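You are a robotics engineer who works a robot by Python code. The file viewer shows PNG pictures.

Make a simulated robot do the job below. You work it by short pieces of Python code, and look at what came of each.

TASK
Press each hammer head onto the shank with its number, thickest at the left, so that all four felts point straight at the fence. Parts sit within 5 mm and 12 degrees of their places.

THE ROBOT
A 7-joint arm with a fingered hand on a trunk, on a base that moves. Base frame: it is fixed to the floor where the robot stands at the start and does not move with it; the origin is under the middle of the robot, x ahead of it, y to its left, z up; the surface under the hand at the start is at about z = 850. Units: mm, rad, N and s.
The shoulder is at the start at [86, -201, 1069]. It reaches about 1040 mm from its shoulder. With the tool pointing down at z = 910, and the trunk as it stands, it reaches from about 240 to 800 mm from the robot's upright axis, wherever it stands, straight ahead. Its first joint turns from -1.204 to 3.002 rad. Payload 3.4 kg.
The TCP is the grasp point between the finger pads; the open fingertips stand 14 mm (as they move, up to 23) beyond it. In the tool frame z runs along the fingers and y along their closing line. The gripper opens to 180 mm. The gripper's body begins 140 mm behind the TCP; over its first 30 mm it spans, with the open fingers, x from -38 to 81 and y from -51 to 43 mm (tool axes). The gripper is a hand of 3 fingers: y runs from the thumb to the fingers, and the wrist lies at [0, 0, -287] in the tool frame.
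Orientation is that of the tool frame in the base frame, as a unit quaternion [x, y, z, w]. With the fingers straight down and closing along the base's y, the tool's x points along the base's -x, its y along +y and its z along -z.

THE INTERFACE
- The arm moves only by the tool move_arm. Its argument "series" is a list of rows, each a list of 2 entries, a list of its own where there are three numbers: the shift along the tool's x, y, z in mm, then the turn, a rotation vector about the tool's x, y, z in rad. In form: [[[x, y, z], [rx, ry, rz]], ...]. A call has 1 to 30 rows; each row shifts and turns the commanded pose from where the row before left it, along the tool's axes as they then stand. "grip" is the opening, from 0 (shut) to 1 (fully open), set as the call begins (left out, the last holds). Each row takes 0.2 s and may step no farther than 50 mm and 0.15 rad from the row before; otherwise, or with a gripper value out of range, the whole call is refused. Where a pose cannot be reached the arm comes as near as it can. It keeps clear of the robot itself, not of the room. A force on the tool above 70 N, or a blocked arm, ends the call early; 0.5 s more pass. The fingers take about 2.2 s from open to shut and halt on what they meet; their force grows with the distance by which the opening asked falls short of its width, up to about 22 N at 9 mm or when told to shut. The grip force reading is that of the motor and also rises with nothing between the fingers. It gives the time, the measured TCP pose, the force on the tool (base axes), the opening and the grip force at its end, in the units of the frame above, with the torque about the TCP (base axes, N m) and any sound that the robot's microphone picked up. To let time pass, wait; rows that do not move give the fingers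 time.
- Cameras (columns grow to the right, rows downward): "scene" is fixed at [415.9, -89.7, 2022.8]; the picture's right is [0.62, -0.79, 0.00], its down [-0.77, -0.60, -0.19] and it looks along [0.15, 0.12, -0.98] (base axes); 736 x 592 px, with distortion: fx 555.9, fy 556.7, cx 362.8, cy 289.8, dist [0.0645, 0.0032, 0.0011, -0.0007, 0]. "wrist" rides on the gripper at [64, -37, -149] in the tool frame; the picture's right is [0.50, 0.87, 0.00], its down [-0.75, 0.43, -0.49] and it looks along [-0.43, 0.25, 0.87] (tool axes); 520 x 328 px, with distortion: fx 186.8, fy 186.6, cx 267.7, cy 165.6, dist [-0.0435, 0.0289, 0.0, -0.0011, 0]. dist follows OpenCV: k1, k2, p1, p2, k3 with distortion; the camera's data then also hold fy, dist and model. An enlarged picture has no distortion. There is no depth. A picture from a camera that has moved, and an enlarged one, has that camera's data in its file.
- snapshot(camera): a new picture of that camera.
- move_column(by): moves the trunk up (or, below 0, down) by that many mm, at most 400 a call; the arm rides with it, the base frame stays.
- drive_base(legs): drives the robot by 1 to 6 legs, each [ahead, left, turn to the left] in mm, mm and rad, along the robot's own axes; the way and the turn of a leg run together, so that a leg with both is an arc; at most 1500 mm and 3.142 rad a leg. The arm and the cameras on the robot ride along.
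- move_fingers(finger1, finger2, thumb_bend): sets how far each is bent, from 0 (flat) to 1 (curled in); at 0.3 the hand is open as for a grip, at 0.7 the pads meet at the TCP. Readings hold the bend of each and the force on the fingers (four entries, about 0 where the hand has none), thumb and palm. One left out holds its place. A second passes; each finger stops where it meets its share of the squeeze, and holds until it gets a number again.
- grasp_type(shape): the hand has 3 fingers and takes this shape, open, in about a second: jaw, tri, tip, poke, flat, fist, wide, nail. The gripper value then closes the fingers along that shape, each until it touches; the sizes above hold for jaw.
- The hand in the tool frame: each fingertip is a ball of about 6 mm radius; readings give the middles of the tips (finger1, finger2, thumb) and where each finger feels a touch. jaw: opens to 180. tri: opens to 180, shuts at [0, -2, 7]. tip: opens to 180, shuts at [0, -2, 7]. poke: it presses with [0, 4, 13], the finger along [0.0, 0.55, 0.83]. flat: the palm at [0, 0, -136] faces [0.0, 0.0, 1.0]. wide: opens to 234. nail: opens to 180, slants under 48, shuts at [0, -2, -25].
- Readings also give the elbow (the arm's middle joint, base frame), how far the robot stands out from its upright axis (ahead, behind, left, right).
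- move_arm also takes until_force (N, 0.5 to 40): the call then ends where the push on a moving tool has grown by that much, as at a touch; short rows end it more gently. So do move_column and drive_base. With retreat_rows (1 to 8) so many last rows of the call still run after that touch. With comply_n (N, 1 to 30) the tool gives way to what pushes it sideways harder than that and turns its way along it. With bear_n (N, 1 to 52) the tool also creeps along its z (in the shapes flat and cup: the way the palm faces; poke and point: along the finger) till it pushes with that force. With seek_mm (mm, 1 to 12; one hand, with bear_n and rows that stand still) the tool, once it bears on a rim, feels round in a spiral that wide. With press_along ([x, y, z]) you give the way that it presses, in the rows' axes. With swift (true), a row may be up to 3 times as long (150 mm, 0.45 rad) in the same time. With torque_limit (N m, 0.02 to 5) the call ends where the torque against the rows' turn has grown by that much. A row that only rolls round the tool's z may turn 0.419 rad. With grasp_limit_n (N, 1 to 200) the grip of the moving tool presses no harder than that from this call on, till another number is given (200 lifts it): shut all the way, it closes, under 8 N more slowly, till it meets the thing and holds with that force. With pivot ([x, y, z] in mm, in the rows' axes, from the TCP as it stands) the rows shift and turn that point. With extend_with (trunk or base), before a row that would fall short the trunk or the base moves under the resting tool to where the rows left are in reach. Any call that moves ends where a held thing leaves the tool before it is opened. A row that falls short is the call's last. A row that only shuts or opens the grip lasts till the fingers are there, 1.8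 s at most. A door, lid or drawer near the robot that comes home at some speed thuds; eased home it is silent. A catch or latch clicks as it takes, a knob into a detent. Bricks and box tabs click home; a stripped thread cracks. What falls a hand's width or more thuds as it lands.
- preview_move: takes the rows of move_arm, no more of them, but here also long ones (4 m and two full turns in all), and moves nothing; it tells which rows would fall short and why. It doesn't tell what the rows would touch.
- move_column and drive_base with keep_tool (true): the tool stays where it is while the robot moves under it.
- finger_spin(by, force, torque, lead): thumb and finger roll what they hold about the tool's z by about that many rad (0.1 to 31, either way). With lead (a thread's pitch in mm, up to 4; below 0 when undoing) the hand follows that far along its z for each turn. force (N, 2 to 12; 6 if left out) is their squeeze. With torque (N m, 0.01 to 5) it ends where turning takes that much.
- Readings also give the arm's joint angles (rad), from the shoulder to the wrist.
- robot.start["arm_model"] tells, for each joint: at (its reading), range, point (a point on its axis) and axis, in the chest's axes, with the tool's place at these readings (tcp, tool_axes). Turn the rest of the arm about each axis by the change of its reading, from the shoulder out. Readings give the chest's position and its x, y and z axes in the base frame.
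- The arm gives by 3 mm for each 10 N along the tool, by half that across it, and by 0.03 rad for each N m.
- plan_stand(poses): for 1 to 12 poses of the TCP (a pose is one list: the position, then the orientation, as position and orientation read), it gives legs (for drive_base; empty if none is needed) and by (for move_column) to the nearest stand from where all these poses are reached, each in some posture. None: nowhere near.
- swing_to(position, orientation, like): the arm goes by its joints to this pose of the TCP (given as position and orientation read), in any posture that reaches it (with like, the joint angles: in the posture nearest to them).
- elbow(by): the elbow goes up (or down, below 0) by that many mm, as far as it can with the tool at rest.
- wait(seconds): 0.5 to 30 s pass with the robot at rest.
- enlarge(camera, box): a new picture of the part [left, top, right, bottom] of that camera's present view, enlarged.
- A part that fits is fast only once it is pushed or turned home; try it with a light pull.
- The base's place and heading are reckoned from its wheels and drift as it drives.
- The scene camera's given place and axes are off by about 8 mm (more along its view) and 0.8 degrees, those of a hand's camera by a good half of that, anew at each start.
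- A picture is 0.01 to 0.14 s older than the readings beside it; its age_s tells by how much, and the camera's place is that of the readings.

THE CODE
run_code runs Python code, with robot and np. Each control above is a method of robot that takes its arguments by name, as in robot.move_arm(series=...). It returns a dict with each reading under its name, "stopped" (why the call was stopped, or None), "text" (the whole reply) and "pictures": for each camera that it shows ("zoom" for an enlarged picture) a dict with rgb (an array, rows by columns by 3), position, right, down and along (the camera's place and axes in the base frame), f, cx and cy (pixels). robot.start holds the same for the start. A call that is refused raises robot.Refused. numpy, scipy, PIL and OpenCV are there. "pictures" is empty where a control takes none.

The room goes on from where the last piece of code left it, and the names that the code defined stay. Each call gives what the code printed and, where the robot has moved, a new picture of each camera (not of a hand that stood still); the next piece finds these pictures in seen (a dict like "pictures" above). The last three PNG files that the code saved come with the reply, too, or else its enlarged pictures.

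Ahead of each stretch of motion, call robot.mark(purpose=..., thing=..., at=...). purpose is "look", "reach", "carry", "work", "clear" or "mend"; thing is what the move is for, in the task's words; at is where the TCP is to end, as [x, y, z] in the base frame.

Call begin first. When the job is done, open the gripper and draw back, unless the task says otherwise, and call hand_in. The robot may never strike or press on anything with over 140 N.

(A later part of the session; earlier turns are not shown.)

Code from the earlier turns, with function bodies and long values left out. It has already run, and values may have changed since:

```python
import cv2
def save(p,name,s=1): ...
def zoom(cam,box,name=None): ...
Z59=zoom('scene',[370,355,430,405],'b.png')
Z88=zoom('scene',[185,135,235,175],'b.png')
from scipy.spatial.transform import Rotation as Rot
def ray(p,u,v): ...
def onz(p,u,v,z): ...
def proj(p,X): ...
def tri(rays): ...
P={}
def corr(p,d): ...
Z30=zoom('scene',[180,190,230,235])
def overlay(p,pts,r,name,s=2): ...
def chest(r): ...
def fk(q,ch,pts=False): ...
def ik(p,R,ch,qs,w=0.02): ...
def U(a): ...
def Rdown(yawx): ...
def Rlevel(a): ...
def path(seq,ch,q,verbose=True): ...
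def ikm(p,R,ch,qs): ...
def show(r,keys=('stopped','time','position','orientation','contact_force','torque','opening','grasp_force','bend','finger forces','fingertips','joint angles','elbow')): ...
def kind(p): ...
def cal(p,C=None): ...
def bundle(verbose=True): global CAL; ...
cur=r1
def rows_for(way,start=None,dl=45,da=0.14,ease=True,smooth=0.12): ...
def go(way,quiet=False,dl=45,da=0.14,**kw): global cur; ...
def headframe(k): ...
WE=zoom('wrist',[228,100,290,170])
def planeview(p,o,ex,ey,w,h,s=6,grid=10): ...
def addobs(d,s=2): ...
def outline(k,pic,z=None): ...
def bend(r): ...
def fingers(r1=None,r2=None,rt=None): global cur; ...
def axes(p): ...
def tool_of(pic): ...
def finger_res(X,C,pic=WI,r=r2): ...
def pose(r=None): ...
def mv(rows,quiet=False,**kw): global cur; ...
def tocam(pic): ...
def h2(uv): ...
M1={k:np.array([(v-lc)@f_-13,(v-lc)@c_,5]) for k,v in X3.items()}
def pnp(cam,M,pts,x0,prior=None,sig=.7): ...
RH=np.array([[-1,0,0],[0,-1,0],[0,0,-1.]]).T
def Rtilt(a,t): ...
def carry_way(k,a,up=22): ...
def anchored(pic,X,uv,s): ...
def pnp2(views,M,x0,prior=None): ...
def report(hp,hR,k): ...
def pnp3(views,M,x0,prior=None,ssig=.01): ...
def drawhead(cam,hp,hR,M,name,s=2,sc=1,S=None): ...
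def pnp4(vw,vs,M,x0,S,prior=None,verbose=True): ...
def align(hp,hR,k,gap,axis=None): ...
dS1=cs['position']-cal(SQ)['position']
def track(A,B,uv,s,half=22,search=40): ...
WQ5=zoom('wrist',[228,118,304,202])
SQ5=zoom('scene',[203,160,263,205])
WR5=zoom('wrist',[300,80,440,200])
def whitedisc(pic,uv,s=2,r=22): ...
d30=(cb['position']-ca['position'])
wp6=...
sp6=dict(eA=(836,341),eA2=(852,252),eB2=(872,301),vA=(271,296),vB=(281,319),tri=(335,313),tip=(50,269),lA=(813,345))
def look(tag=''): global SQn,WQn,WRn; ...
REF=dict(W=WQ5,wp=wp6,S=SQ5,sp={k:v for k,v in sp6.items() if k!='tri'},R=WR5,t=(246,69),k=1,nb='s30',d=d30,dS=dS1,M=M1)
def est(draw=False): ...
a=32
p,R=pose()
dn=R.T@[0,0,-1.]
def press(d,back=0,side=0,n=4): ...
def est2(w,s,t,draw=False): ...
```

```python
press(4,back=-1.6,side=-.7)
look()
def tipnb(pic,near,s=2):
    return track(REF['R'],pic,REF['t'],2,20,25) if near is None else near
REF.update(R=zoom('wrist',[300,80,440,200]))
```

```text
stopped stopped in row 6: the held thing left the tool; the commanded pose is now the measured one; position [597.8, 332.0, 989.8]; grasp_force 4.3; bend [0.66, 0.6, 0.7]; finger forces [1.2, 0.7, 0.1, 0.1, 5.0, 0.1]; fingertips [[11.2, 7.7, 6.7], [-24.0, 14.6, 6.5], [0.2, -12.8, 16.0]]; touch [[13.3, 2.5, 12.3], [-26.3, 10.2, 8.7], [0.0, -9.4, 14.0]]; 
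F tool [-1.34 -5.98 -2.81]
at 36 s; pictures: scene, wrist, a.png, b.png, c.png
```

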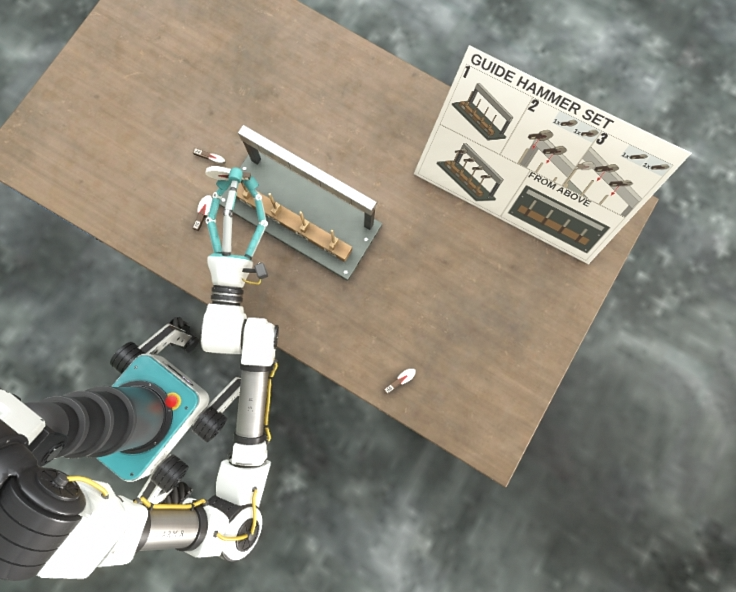

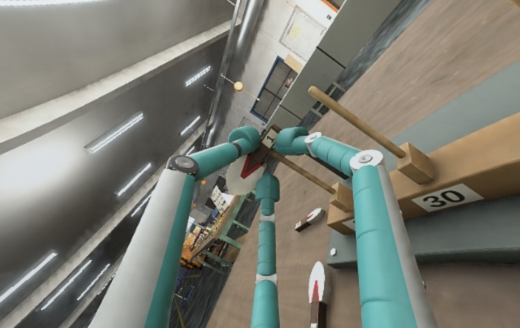

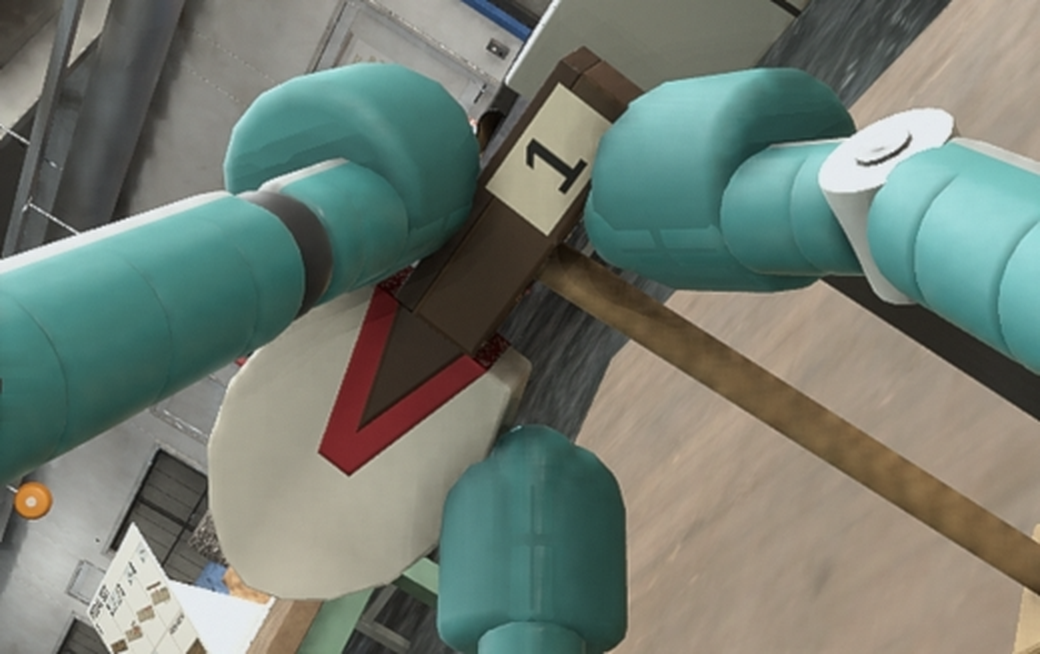

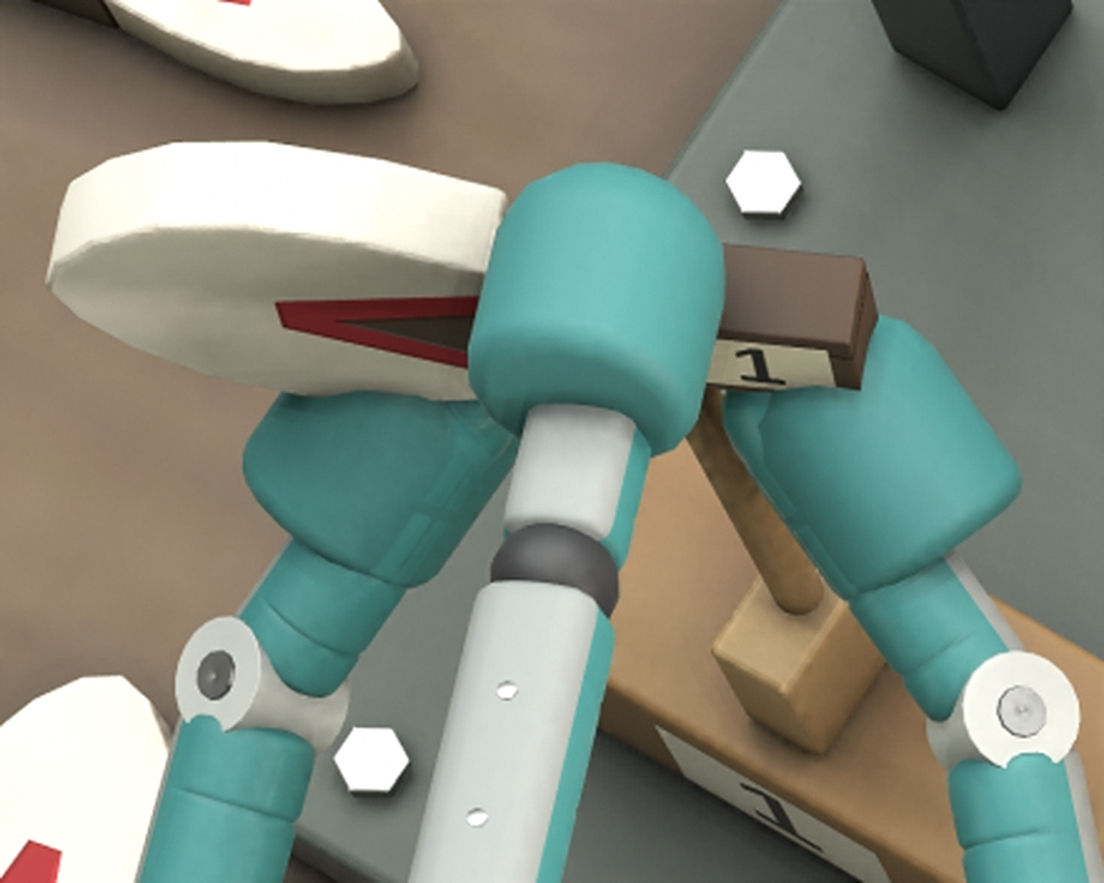

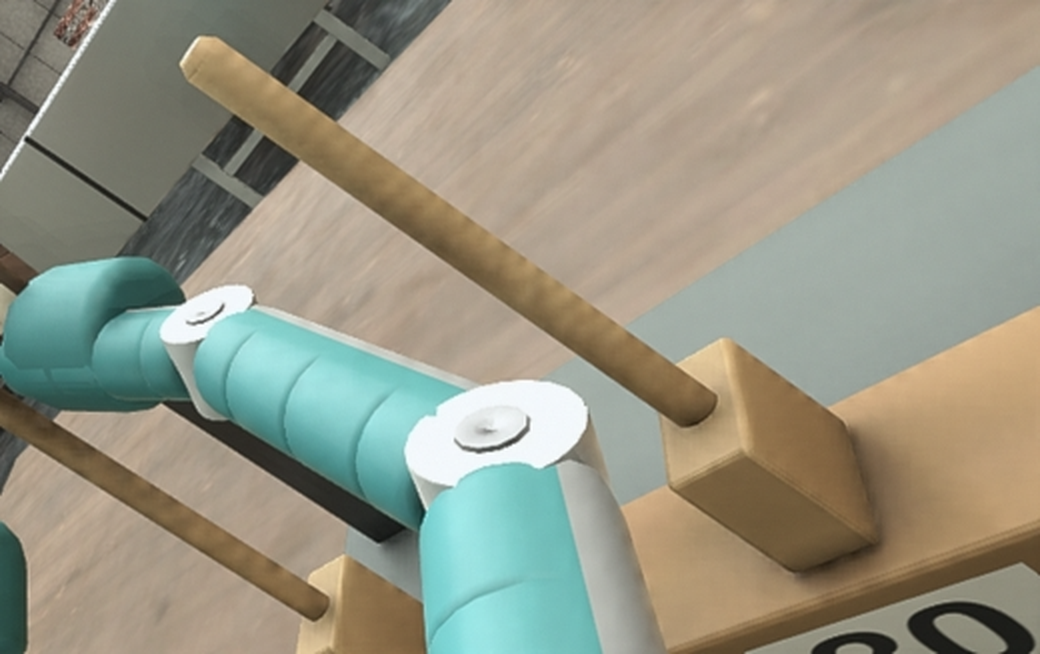

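```python
print(cur['text'])
est2(dict(lA=(559,83),lC=(548,236),lD=(485,188),vA=(318,451),vB=(350,475),tri=(360,431),rA=(377,286),rB=(488,368),eA=(560,61),eA2=(584,46)),
 dict(eA=(851,343),eA2=(864,259),eB2=(878,316),vA=(275,303),vB=(283,327),tri=(336,322),tip=(47,273),lA=(828,349)),(190,51),True)
```

```text
time: 35.7
position: [597.8, 332.0, 989.8]
orientation: [-0.579, 0.307, -0.373, 0.657]
contact_force: [-1.6, -0.6, 3.2]
mean force: [-3.84, -0.63, 5.51]
torque: [0.01, -0.05, -0.02]
opening: 10.7
grasp_force: 4.3
shape: fingers
bend: [0.66, 0.6, 0.7]
finger forces: [1.2, 0.7, 0.1, 0.1, 5.0, 0.1]
fingertips: [[11.2, 7.7, 6.7], [-24.0, 14.6, 6.5], [0.2, -12.8, 16.0]]
touch: [[13.3, 2.5, 12.3], [-26.3, 10.2, 8.7], [0.0, -9.4, 14.0]]
joint angles: [0.108, 0.581, -0.387, 2.012, -2.52, 0.08, -0.08]
elbow: [87.0, -43.3, 894.8]
joints allow a turn about the tool's z of: [3.84, -3.316]
trunk travel left (down, up): [-328.0, 214.0]
robot x, y, heading: [-0.2, 356.8, 0.001]
stands out: [619.0, 261.0, 259.0, 488.0]
chest position: [18.0, 352.7, 1221.2]
chest axes: [[0.9987, 0.0007, -0.0511], [-0.0005, 1.0, 0.0042], [0.0511, -0.0041, 0.9987]]
stopped in row 6: the held thing left the tool; the commanded pose is now the measured one
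anchor shift [ 0.27 -0.37  0.29]
pos [607.73 338.37 992.78] +- [0.09 0.11 0.1 ] rot +- [0.57 0.71 0.26] scale [-0.9  3.3] slide -4.4 rms 1.81
hole in tool [ 0.33 -2.43 11.81] head axes in tool [-17.31  -0.36   3.86]
bore axis (base) [0.15 0.05 0.99] mouth - shank tip (tool axes) [-0.17  4.65 -0.29]
lean: forward 9.2, to tail 2.1 deg; depth 4.5
at 36 s; pictures: a.png, b.png
```

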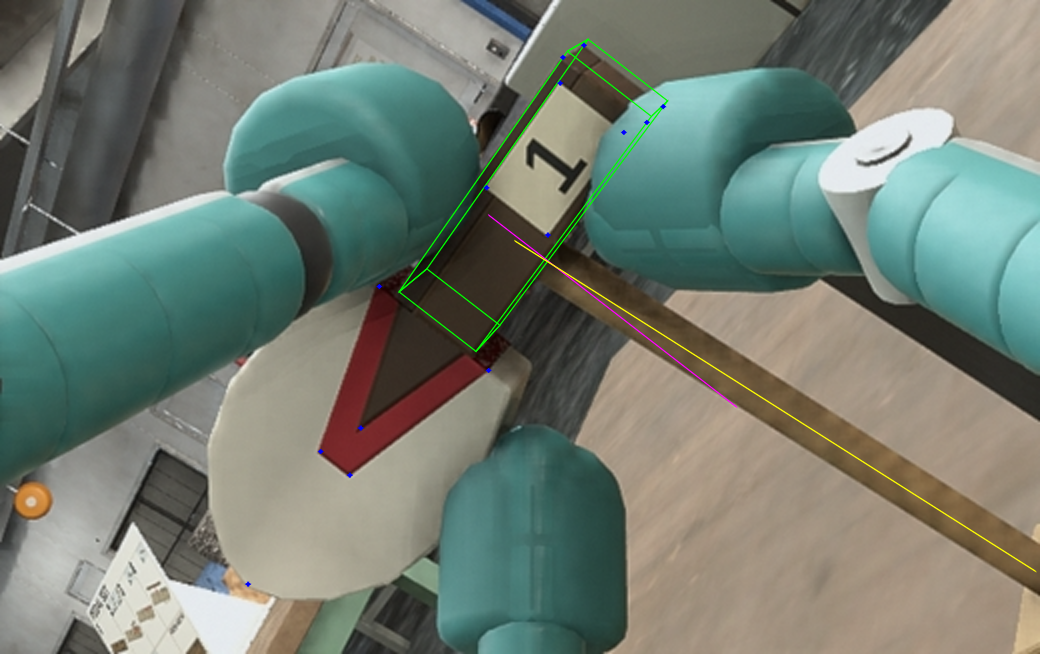

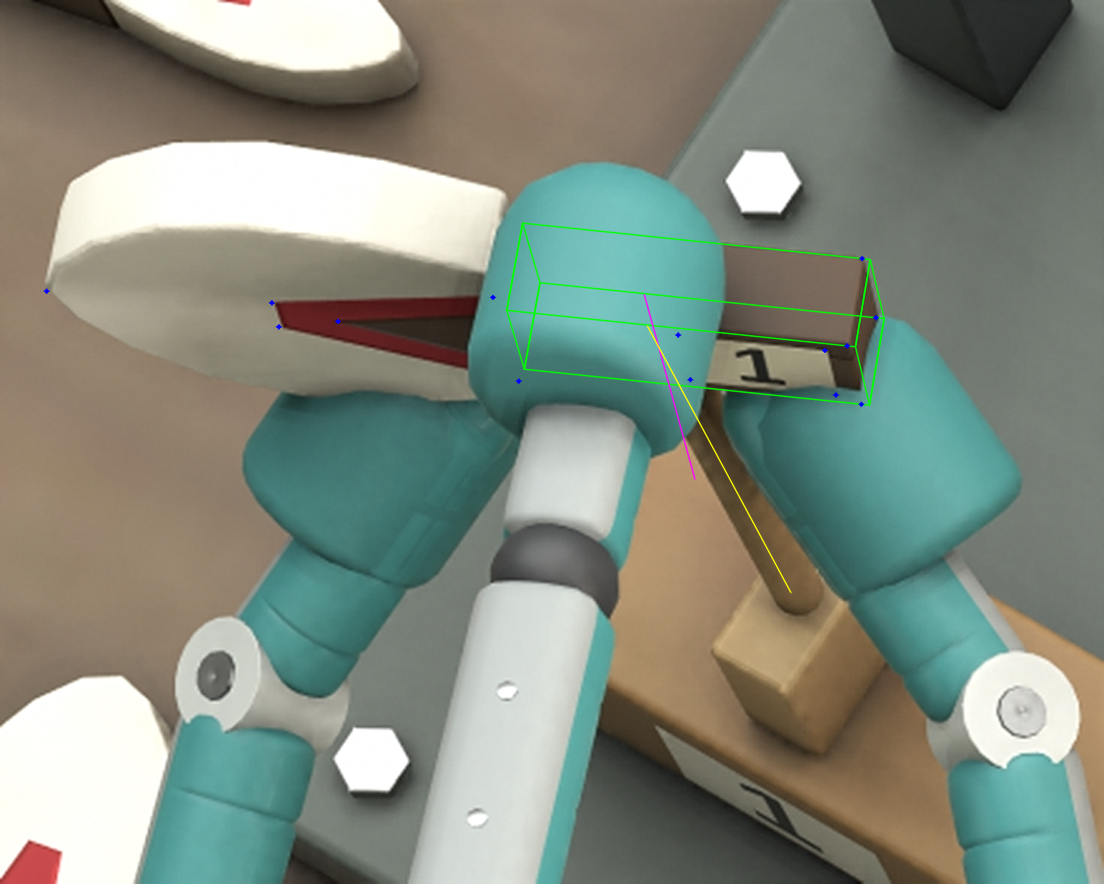

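```python
press(2,back=1.5,side=-.3)
look()
```

```text
stopped None; position [597.8, 331.9, 988.1]; grasp_force 3.3; bend [0.66, 0.6, 0.3]; finger forces [0.4, 0.9, 0.0, 0.0, 5.3, 0.0]; fingertips [[12.1, 7.7, 8.4], [-24.0, 14.6, 6.5], [0.4, -12.2, 19.5]]; touch [None, [-25.3, 10.6, 10.4], [0.9, -9.4, 16.1]]; 
F tool [ 0.24 -4.86 -1.34]
at 37 s; pictures: scene, wrist, a.png, b.png, c.png
```

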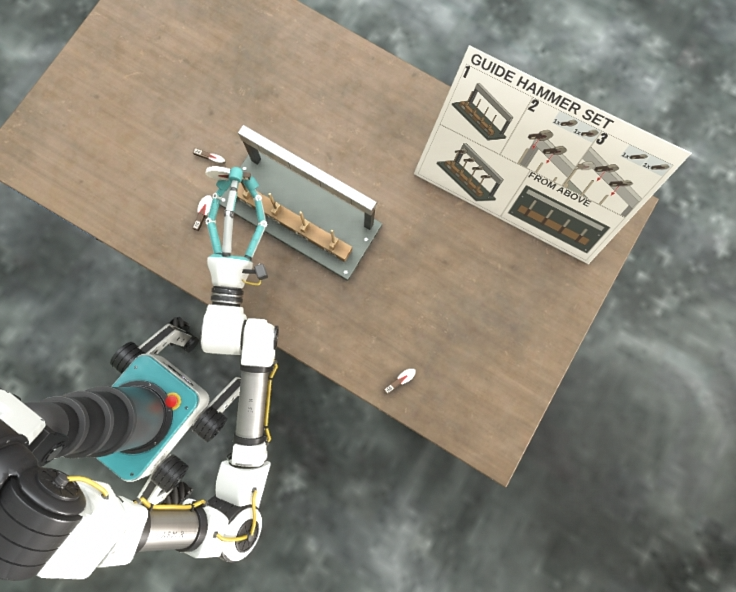

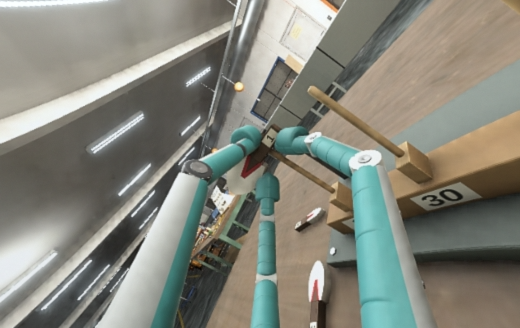

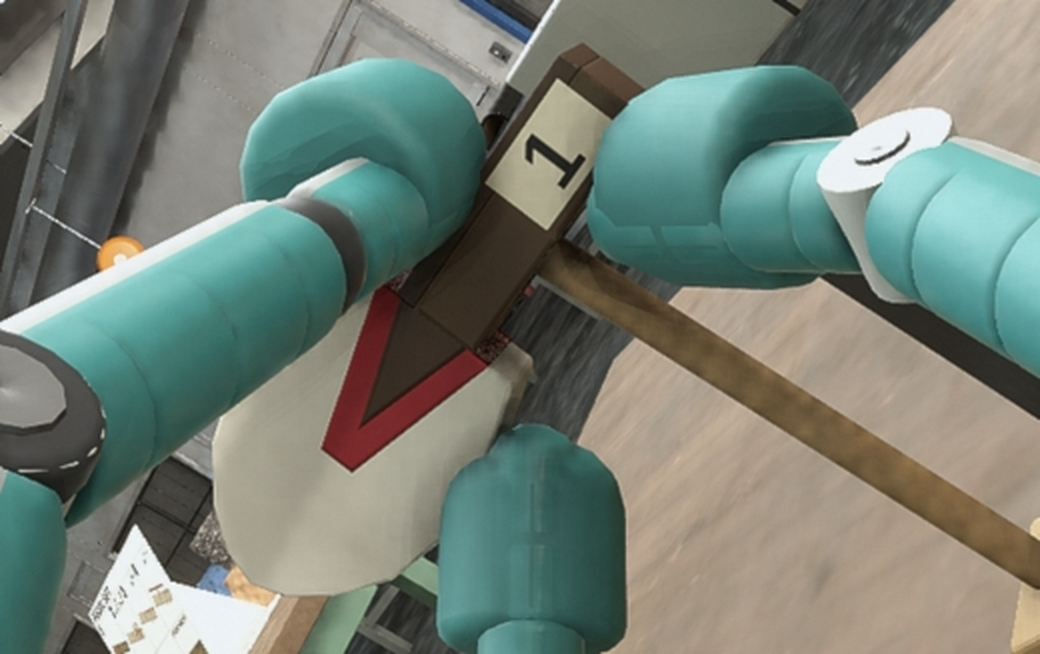

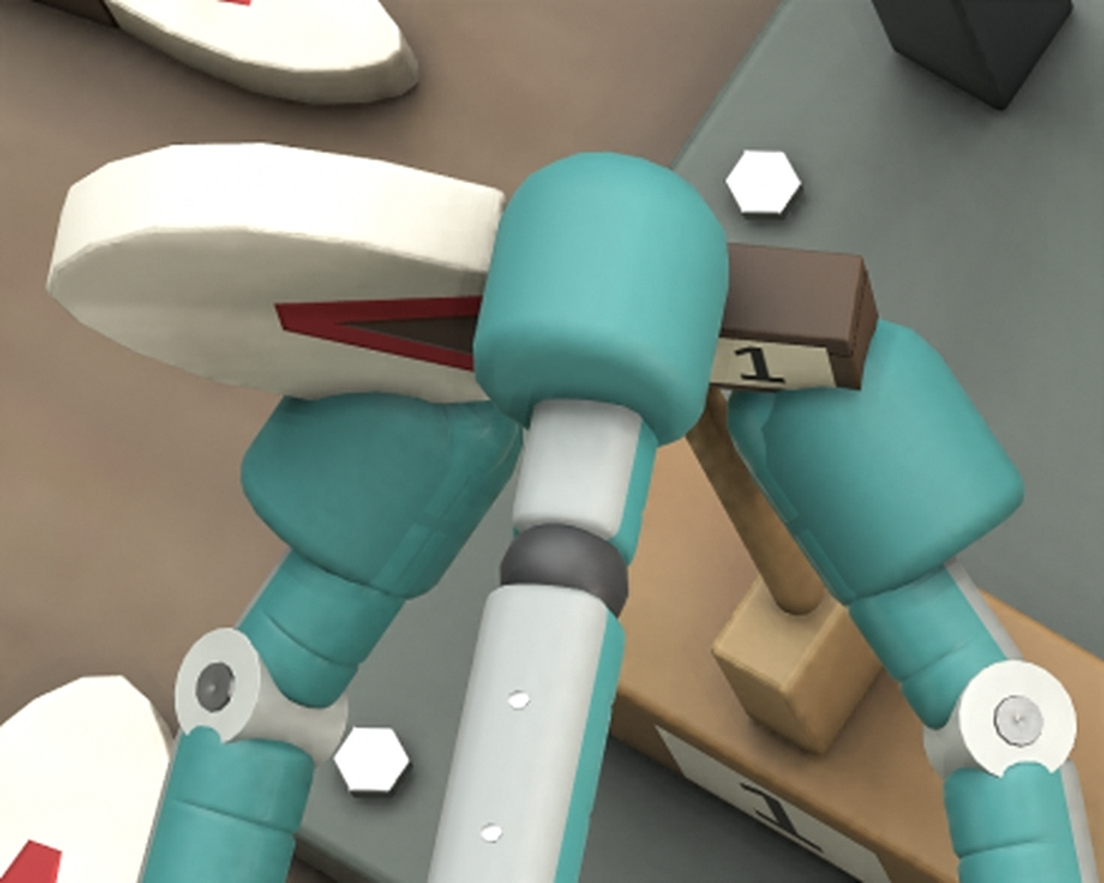

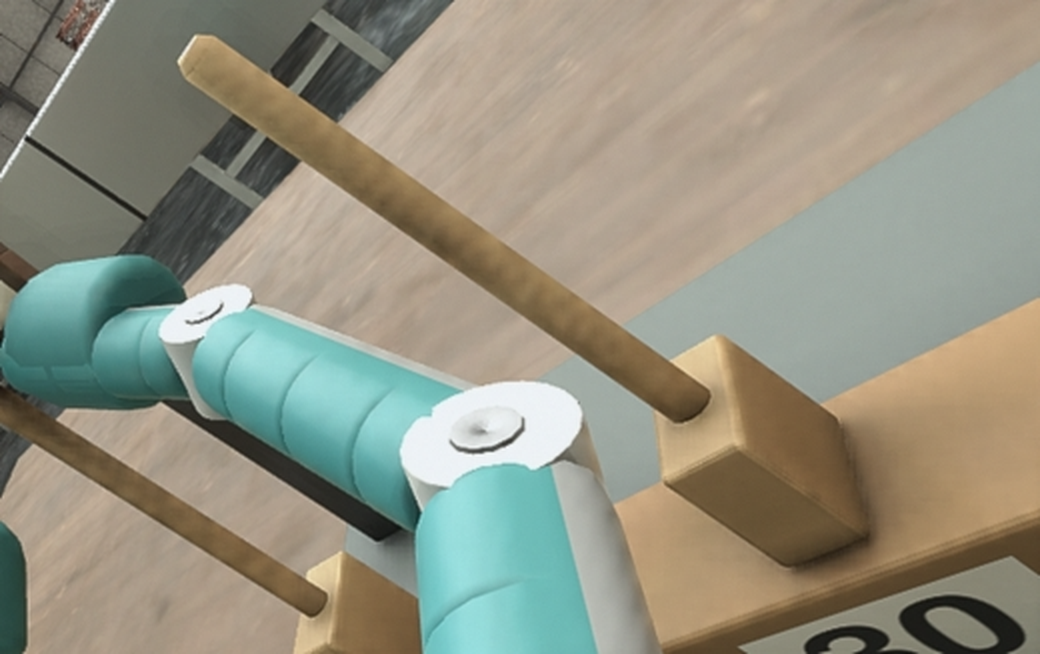

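```python
robot.mark(purpose='mend',thing='hammer head 1',at=[599.5,334,990])
fingers(rt=18.5);print(cur.get('touch'),cur.get('mean force'))
look()
```

```text
r [12.74 27.37 19.31] z [ 8.   7.2 17.9]
stopped None; position [598.0, 333.3, 985.7]; contact_force [0.2, -0.4, 0.7]; grasp_force 0.1; bend [0.67, 0.61, 0.7]; finger forces [0.0, 0.0, 0.0, 0.1, 0.1, 0.0]; fingertips [[10.9, 6.6, 8.0], [-24.3, 12.6, 7.2], [-0.6, -19.3, 17.9]]; 
None [-0.84, -0.41, 1.64]
at 38 s; pictures: scene, wrist, a.png, b.png, c.png
```

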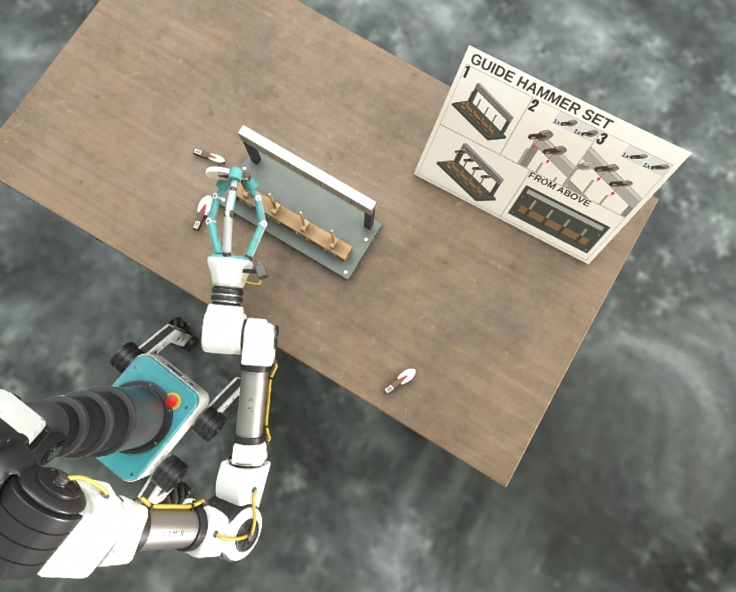

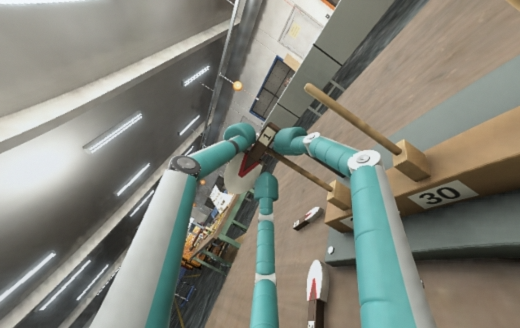

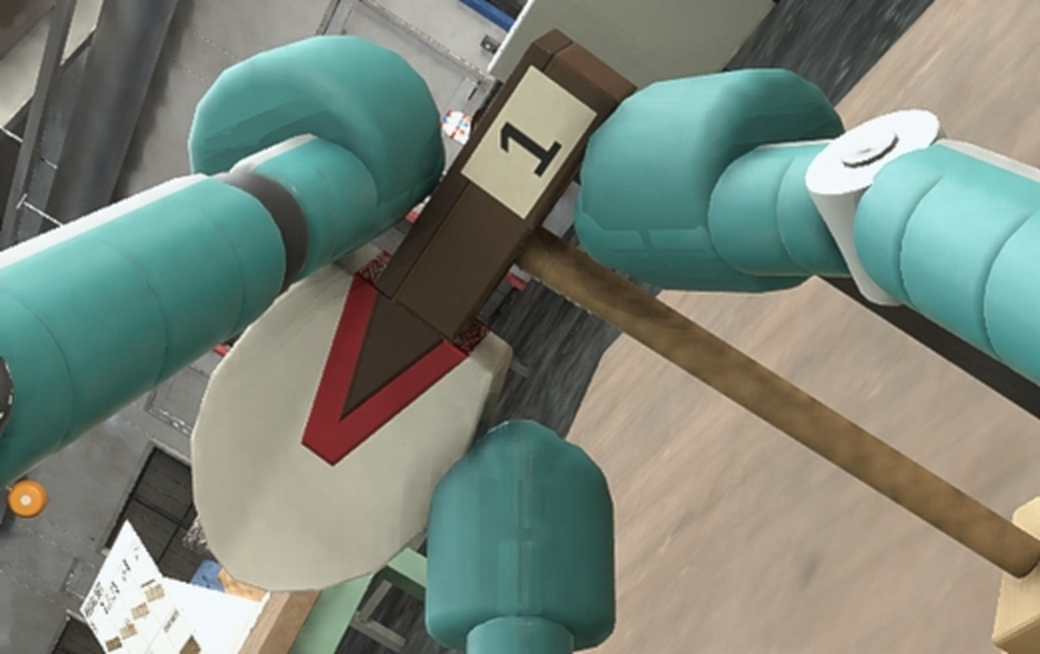

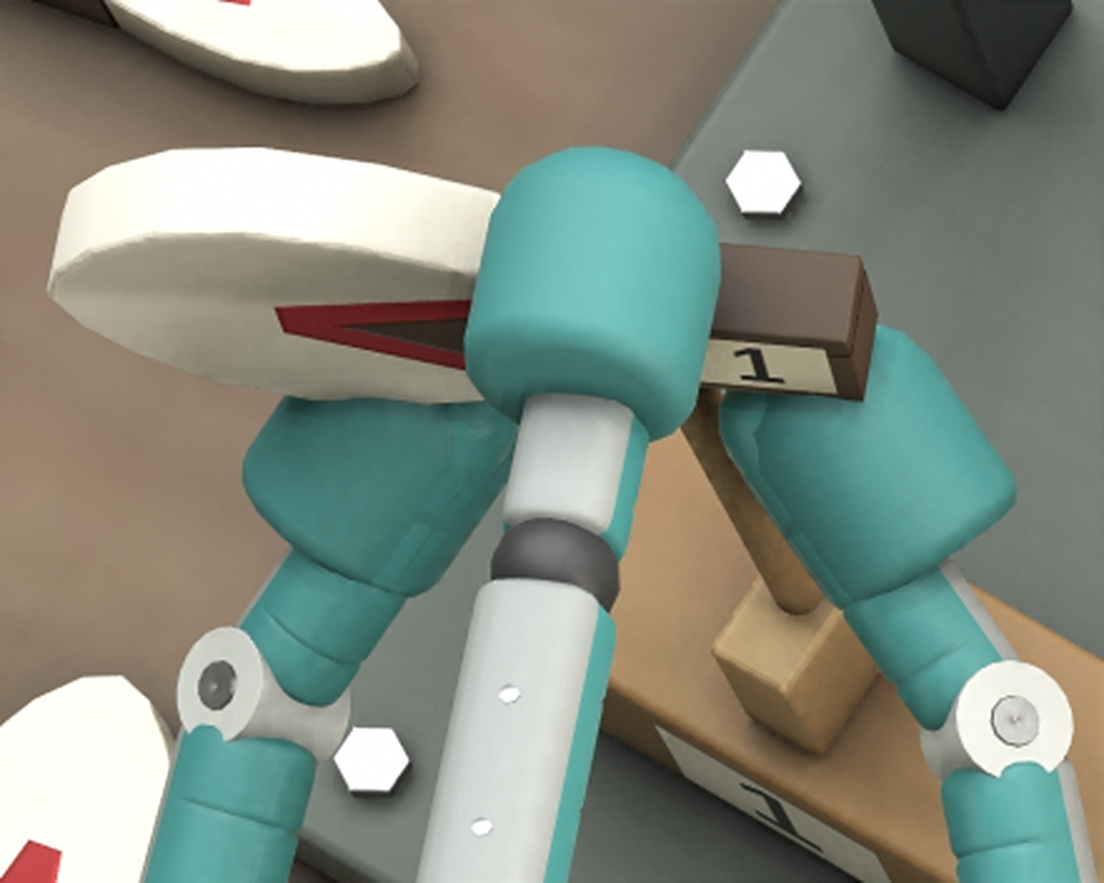

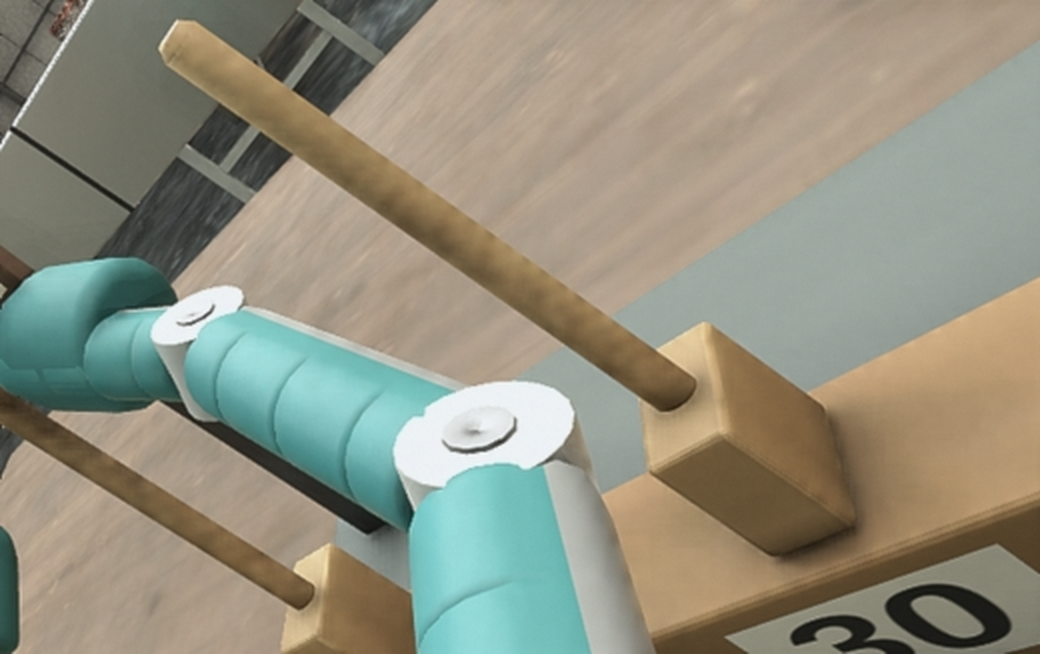

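```python
hp,hR=est2(dict(lA=(533,65),lC=(525,219),lD=(461,172),vA=(302,441),vB=(333,465),tri=(343,420),rA=(355,273),rB=(468,355),eA=(532,45),eA2=(557,29)),
 dict(eA=(849,343),eA2=(861,256),eB2=(878,316),eB=(864,402),vA=(275,309),vB=(283,332),tri=(336,326),tip=(47,276),lA=(826,349),lB=(837,395)),(171,36))
fy=np.degrees(np.arctan2(hR[1,0],hR[0,0]));print('felt yaw',fy)
def Rgrip(hR):
    x=-hR[:,0];z=-hR[:,1];return np.array([x,np.cross(z,x),z]).T
def gripose(hp,hR,up=0,c=0.0):
    R=Rgrip(hR);return hp+hR[:,1]*(c+up)-R@[0,-3.2,7.5],R
p,R=pose();g,Rg=gripose(hp,hR,up=32)
way=[(p-14*U(a)+[0,0,1],R),(p-32*U(a)+[0,0,18],Rtilt(a,82)),(p-22*U(a)+[0,0,48],Rtilt(a,40)),(g,Rg)]
rows,ps=rows_for(way,dl=25,da=.13);print(len(rows),robot.preview_move(series=rows)['text'])
hp1,hR1=hp,hR
```

```text
anchor shift [ 0.23 -0.15  1.45]
pos [607.58 338.17 993.04] +- [0.08 0.09 0.09] rot +- [0.48 0.6  0.2 ] scale [-0.6  3.5] slide -5.2 rms 2.04
hole in tool [ 0.44 -6.74 12.29] head axes in tool [-16.91  -0.64   2.8 ]
bore axis (base) [0.14 0.07 0.99] mouth - shank tip (tool axes) [ 0.04  4.37 -0.45]
lean: forward 9.1, to tail 1.0 deg; depth 4.3
felt yaw 122.74086957118043
16 every row is in reach
fingertips at the last pose, as now bent (base frame): [[609.0, 326.0, 1026.0], [585.0, 353.0, 1029.0], [623.0, 348.0, 1012.0]]
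at 38 s; pictures: scene, wrist
```

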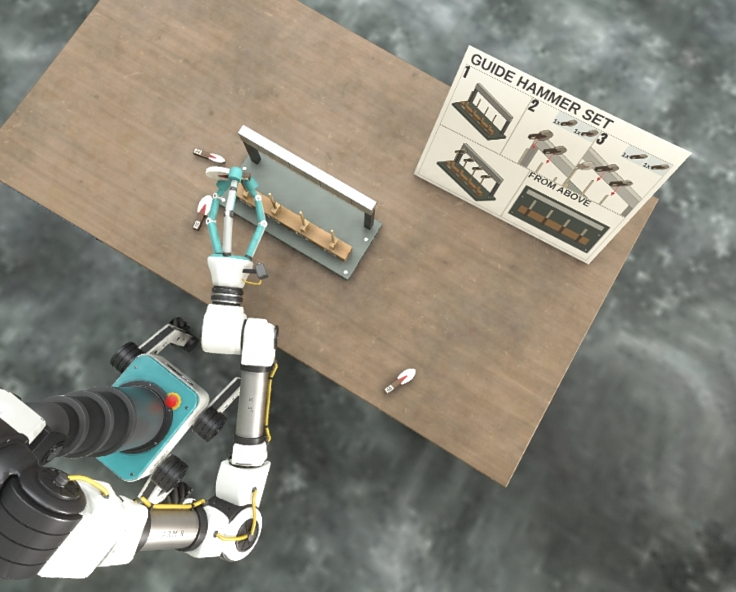

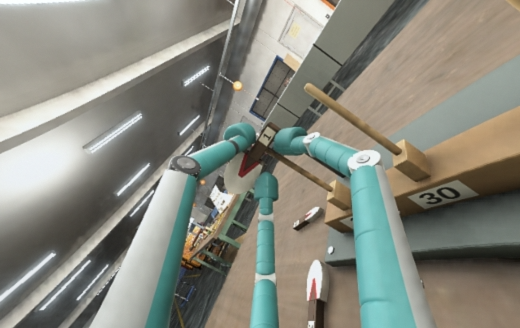

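```python
OUT={k:outline(k,pic)[0] for k,pic in [(1,WE),(30,Z30),(59,Z59),(88,Z88)]}
def headcloud(k,hp,hR):
    pts=[(f,c,n) for f in np.arange(-22,14.1,2) for c in(-6,-3,0,3,6) for n in(-5,0,5)]
    for f,(u,d) in OUT[k].items():
        pts+=[(f+.85,c,n) for c in np.linspace(d,u,9) for n in(-5,0,5)]
    return hp+np.array(pts)@hR.T
Fd=U(6.9);Ld=U(96.9)
def jigcloud():
    pts=[P[f's{k}']-[0,0,z] for k in(1,30,59,88) for z in np.arange(0,100,3)]
    A,B=P['fenceRnear'],P['fenceLnear']
    pts+=[A+(B-A)*t+Fd*d-[0,0,z] for t in np.linspace(0,1,80) for d,z in((0,0),(9,0),(19,0),(0,10),(0,20),(0,30))]
    return np.array(pts)
def handballs(r1,r2,rt):
    out=[]
    for r,dv in((r1,(.866,.5)),(r2,(-.866,.5)),(rt,(0,-1))):
        e=np.array([dv[0],dv[1],0.]);Z=np.array([0,0,1.])
        out+=[(e*r+Z*7.5,6.5),(e*(r+9)+Z*2,12.5),(e*(r+13)-Z*5,12.5),(e*(r+20)-Z*24,8),(e*(r*.7+35)-Z*52,8),(e*(r*.45+52)-Z*80,10)]
    out+=[(np.array([0,0,-160.]),50),(np.array([64,-37,-160.]),22),(np.array([0,0,-230.]),50),(np.array([0,0,-287.]),65)]
    return out
def clearance(ps,cloud,rs,sub=3):
    B=handballs(*rs);res=[];prev=pose()
    for p,R in ps:
        m=1e9
        for t in np.arange(1,sub+1)/sub:
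            pp=prev[0]+(p-prev[0])*t;RR=prev[1]@Rot.from_rotvec(Rot.from_matrix(prev[1].T@R).as_rotvec()*t).as_matrix()
            m=min(m,min(np.linalg.norm(cloud-(pp+RR@c),axis=1).min()-r for c,r in B))
        res.append(round(m));prev=(p,R)
    return res
print(clearance(ps,headcloud(1,hp1,hR1),(32,32,32)));print(clearance(ps,jigcloud(),(32,32,32)))
```

```text
[2, 8, 18, 25, 28, 30, 31, 32, 32, 31, 29, 26, 22, 19, 16, 15]
[10, 11, 15, 18, 19, 21, 23, 26, 28, 29, 30, 30, 31, 33, 29, 26]
at 38 s; pictures: none, as the robot has not moved
```

```python
robot.mark(purpose='reach',thing='hammer head 1',at=gripose(hp1,hR1)[0].tolist())
rows,ps=rows_for(way,dl=25,da=.13)
cur=robot.move_arm(series=[[[0,0,0],[0,0,0]]]+rows,grip=0.29);show(cur);print(pose()[0]-g)
WT=zoom('wrist',[205,110,325,225]);save(WT,'a.png',2)
ST=zoom('scene',[203,150,283,215]);save(ST,'b.png',1.5)
```

```text
stopped None; time 43.0; position [611.2, 339.5, 1032.0]; orientation [0.875, -0.477, -0.048, 0.064]; contact_force [-0.4, 0.6, -0.3]; torque [-0.02, -0.01, -0.01]; opening 52.9; grasp_force 0.0; bend [0.58, 0.58, 0.58]; finger forces [0.0, 0.0, 0.1, 0.1, 0.0, 0.1]; fingertips [[28.5, 17.2, 7.1], [-27.7, 16.1, 6.9], [-0.4, -33.3, 7.1]]; joint angles [1.573, 0.206, -1.166, 0.993, -1.784, 2.023, 0.183]; elbow [418.1, 102.7, 1217.3]; 
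[-0.8  -0.53 -0.43]
at 43 s; pictures: scene, wrist, a.png, b.png
```

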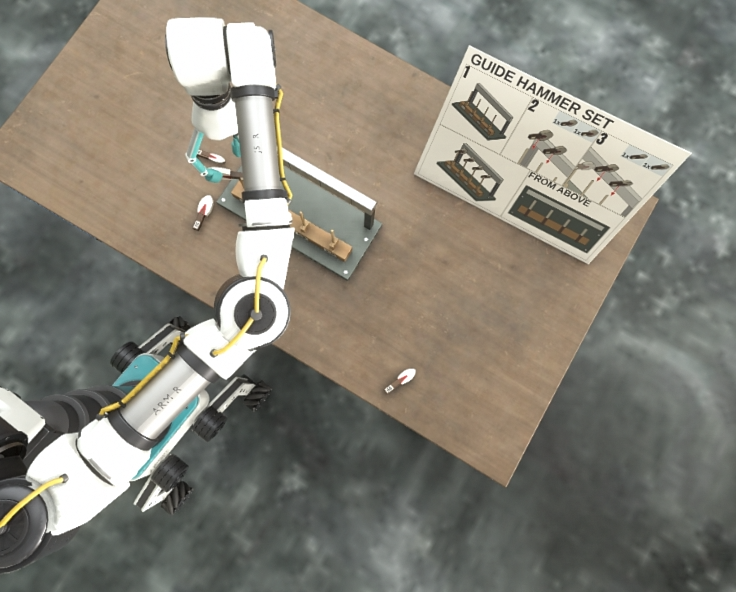

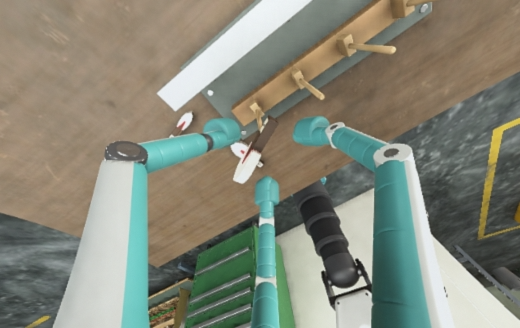

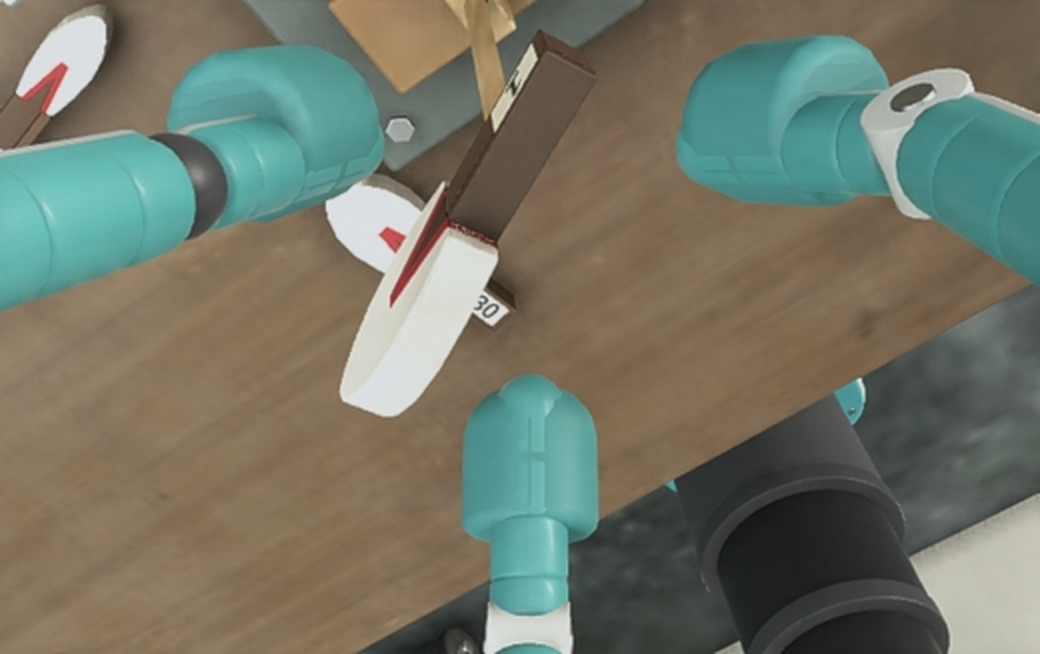

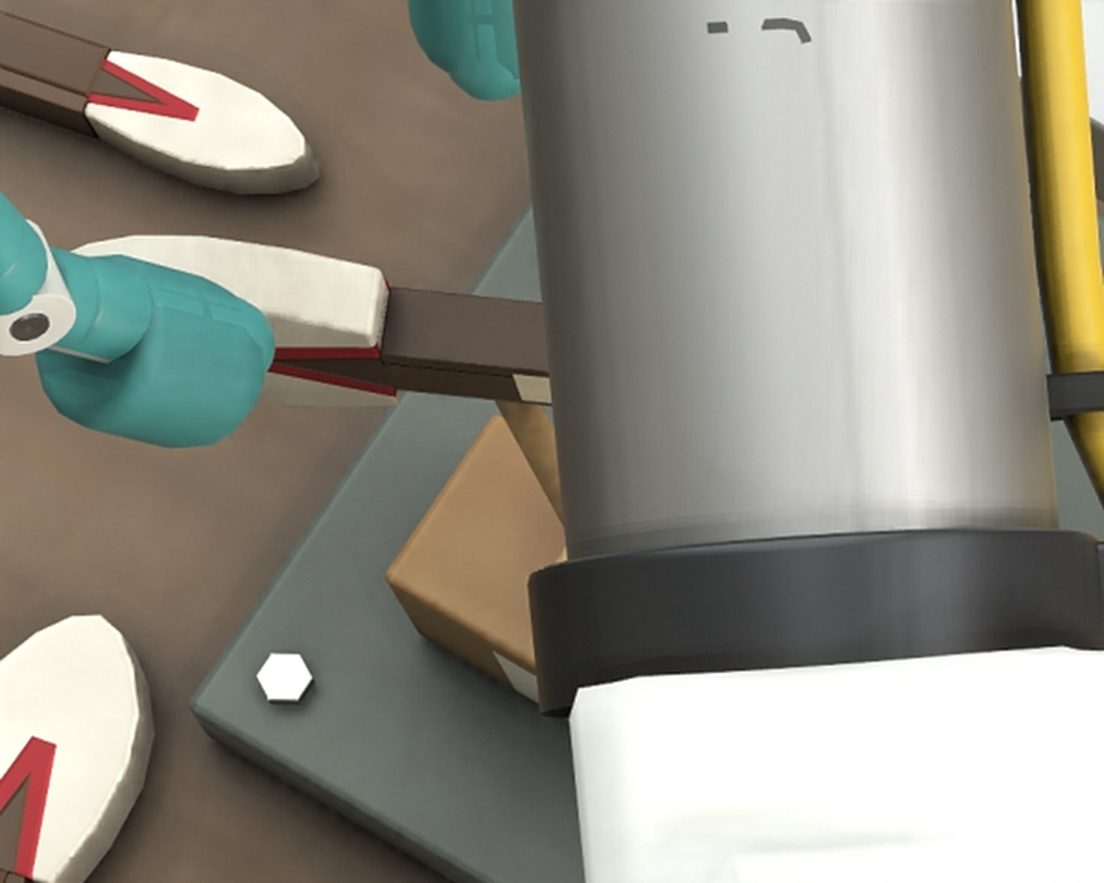

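```python
WU=zoom('wrist',[222,110,300,190])
def drawhead(cam,hp,hR,M,name,s=2,sc=1,S=None,k=None):
    im=cv2.resize(cam['rgb'].astype(np.uint8),None,fx=s,fy=s,interpolation=cv2.INTER_CUBIC)
    def uv(X): return tuple(np.round(((proj(cam,X)+.5)*s-.5)*8).astype(int).tolist())
    def L(a,b,col): cv2.line(im,uv(a),uv(b),col,1,cv2.LINE_AA,3)
    T=lambda m: hp+hR@(np.array(m)*sc)
    for n in(5,-5):
        q=[(-22.2,5.9,n),(-22.2,-5.9,n),(13.8,-5.9,n),(13.8,5.9,n)]
        for i in range(4): L(T(q[i]),T(q[(i+1)%4]),(0,255,0));L(T(q[i]),T((q[i][0],q[i][1],-n)),(0,255,0))
        if k:
            o=[(f+.85,u,n) for f,(u,d) in OUT[k].items()]+[(f+.85,d,n) for f,(u,d) in list(OUT[k].items())[::-1]]
            for a_,b_ in zip(o,o[1:]): L(T(a_),T(b_),(0,160,255))
    for _,m in M.items(): cv2.circle(im,uv(T(m)),16,(0,0,255),-1,cv2.LINE_AA,3)
    L(T((0,3,0)),T((0,-35,0)),(255,0,255))
    if S is not None: L(S,S-[0,0,78],(255,255,0))
    save(im,name)
drawhead(cal(WU),hp1,hR1,M1,'a.png',2,1,P['s1'],1);save(WU,'b.png',2)
WV=zoom('wrist',[280,20,410,110]);save(WV,'c.png',2)
```

```text
at 43 s; pictures: a.png, b.png, c.png
```

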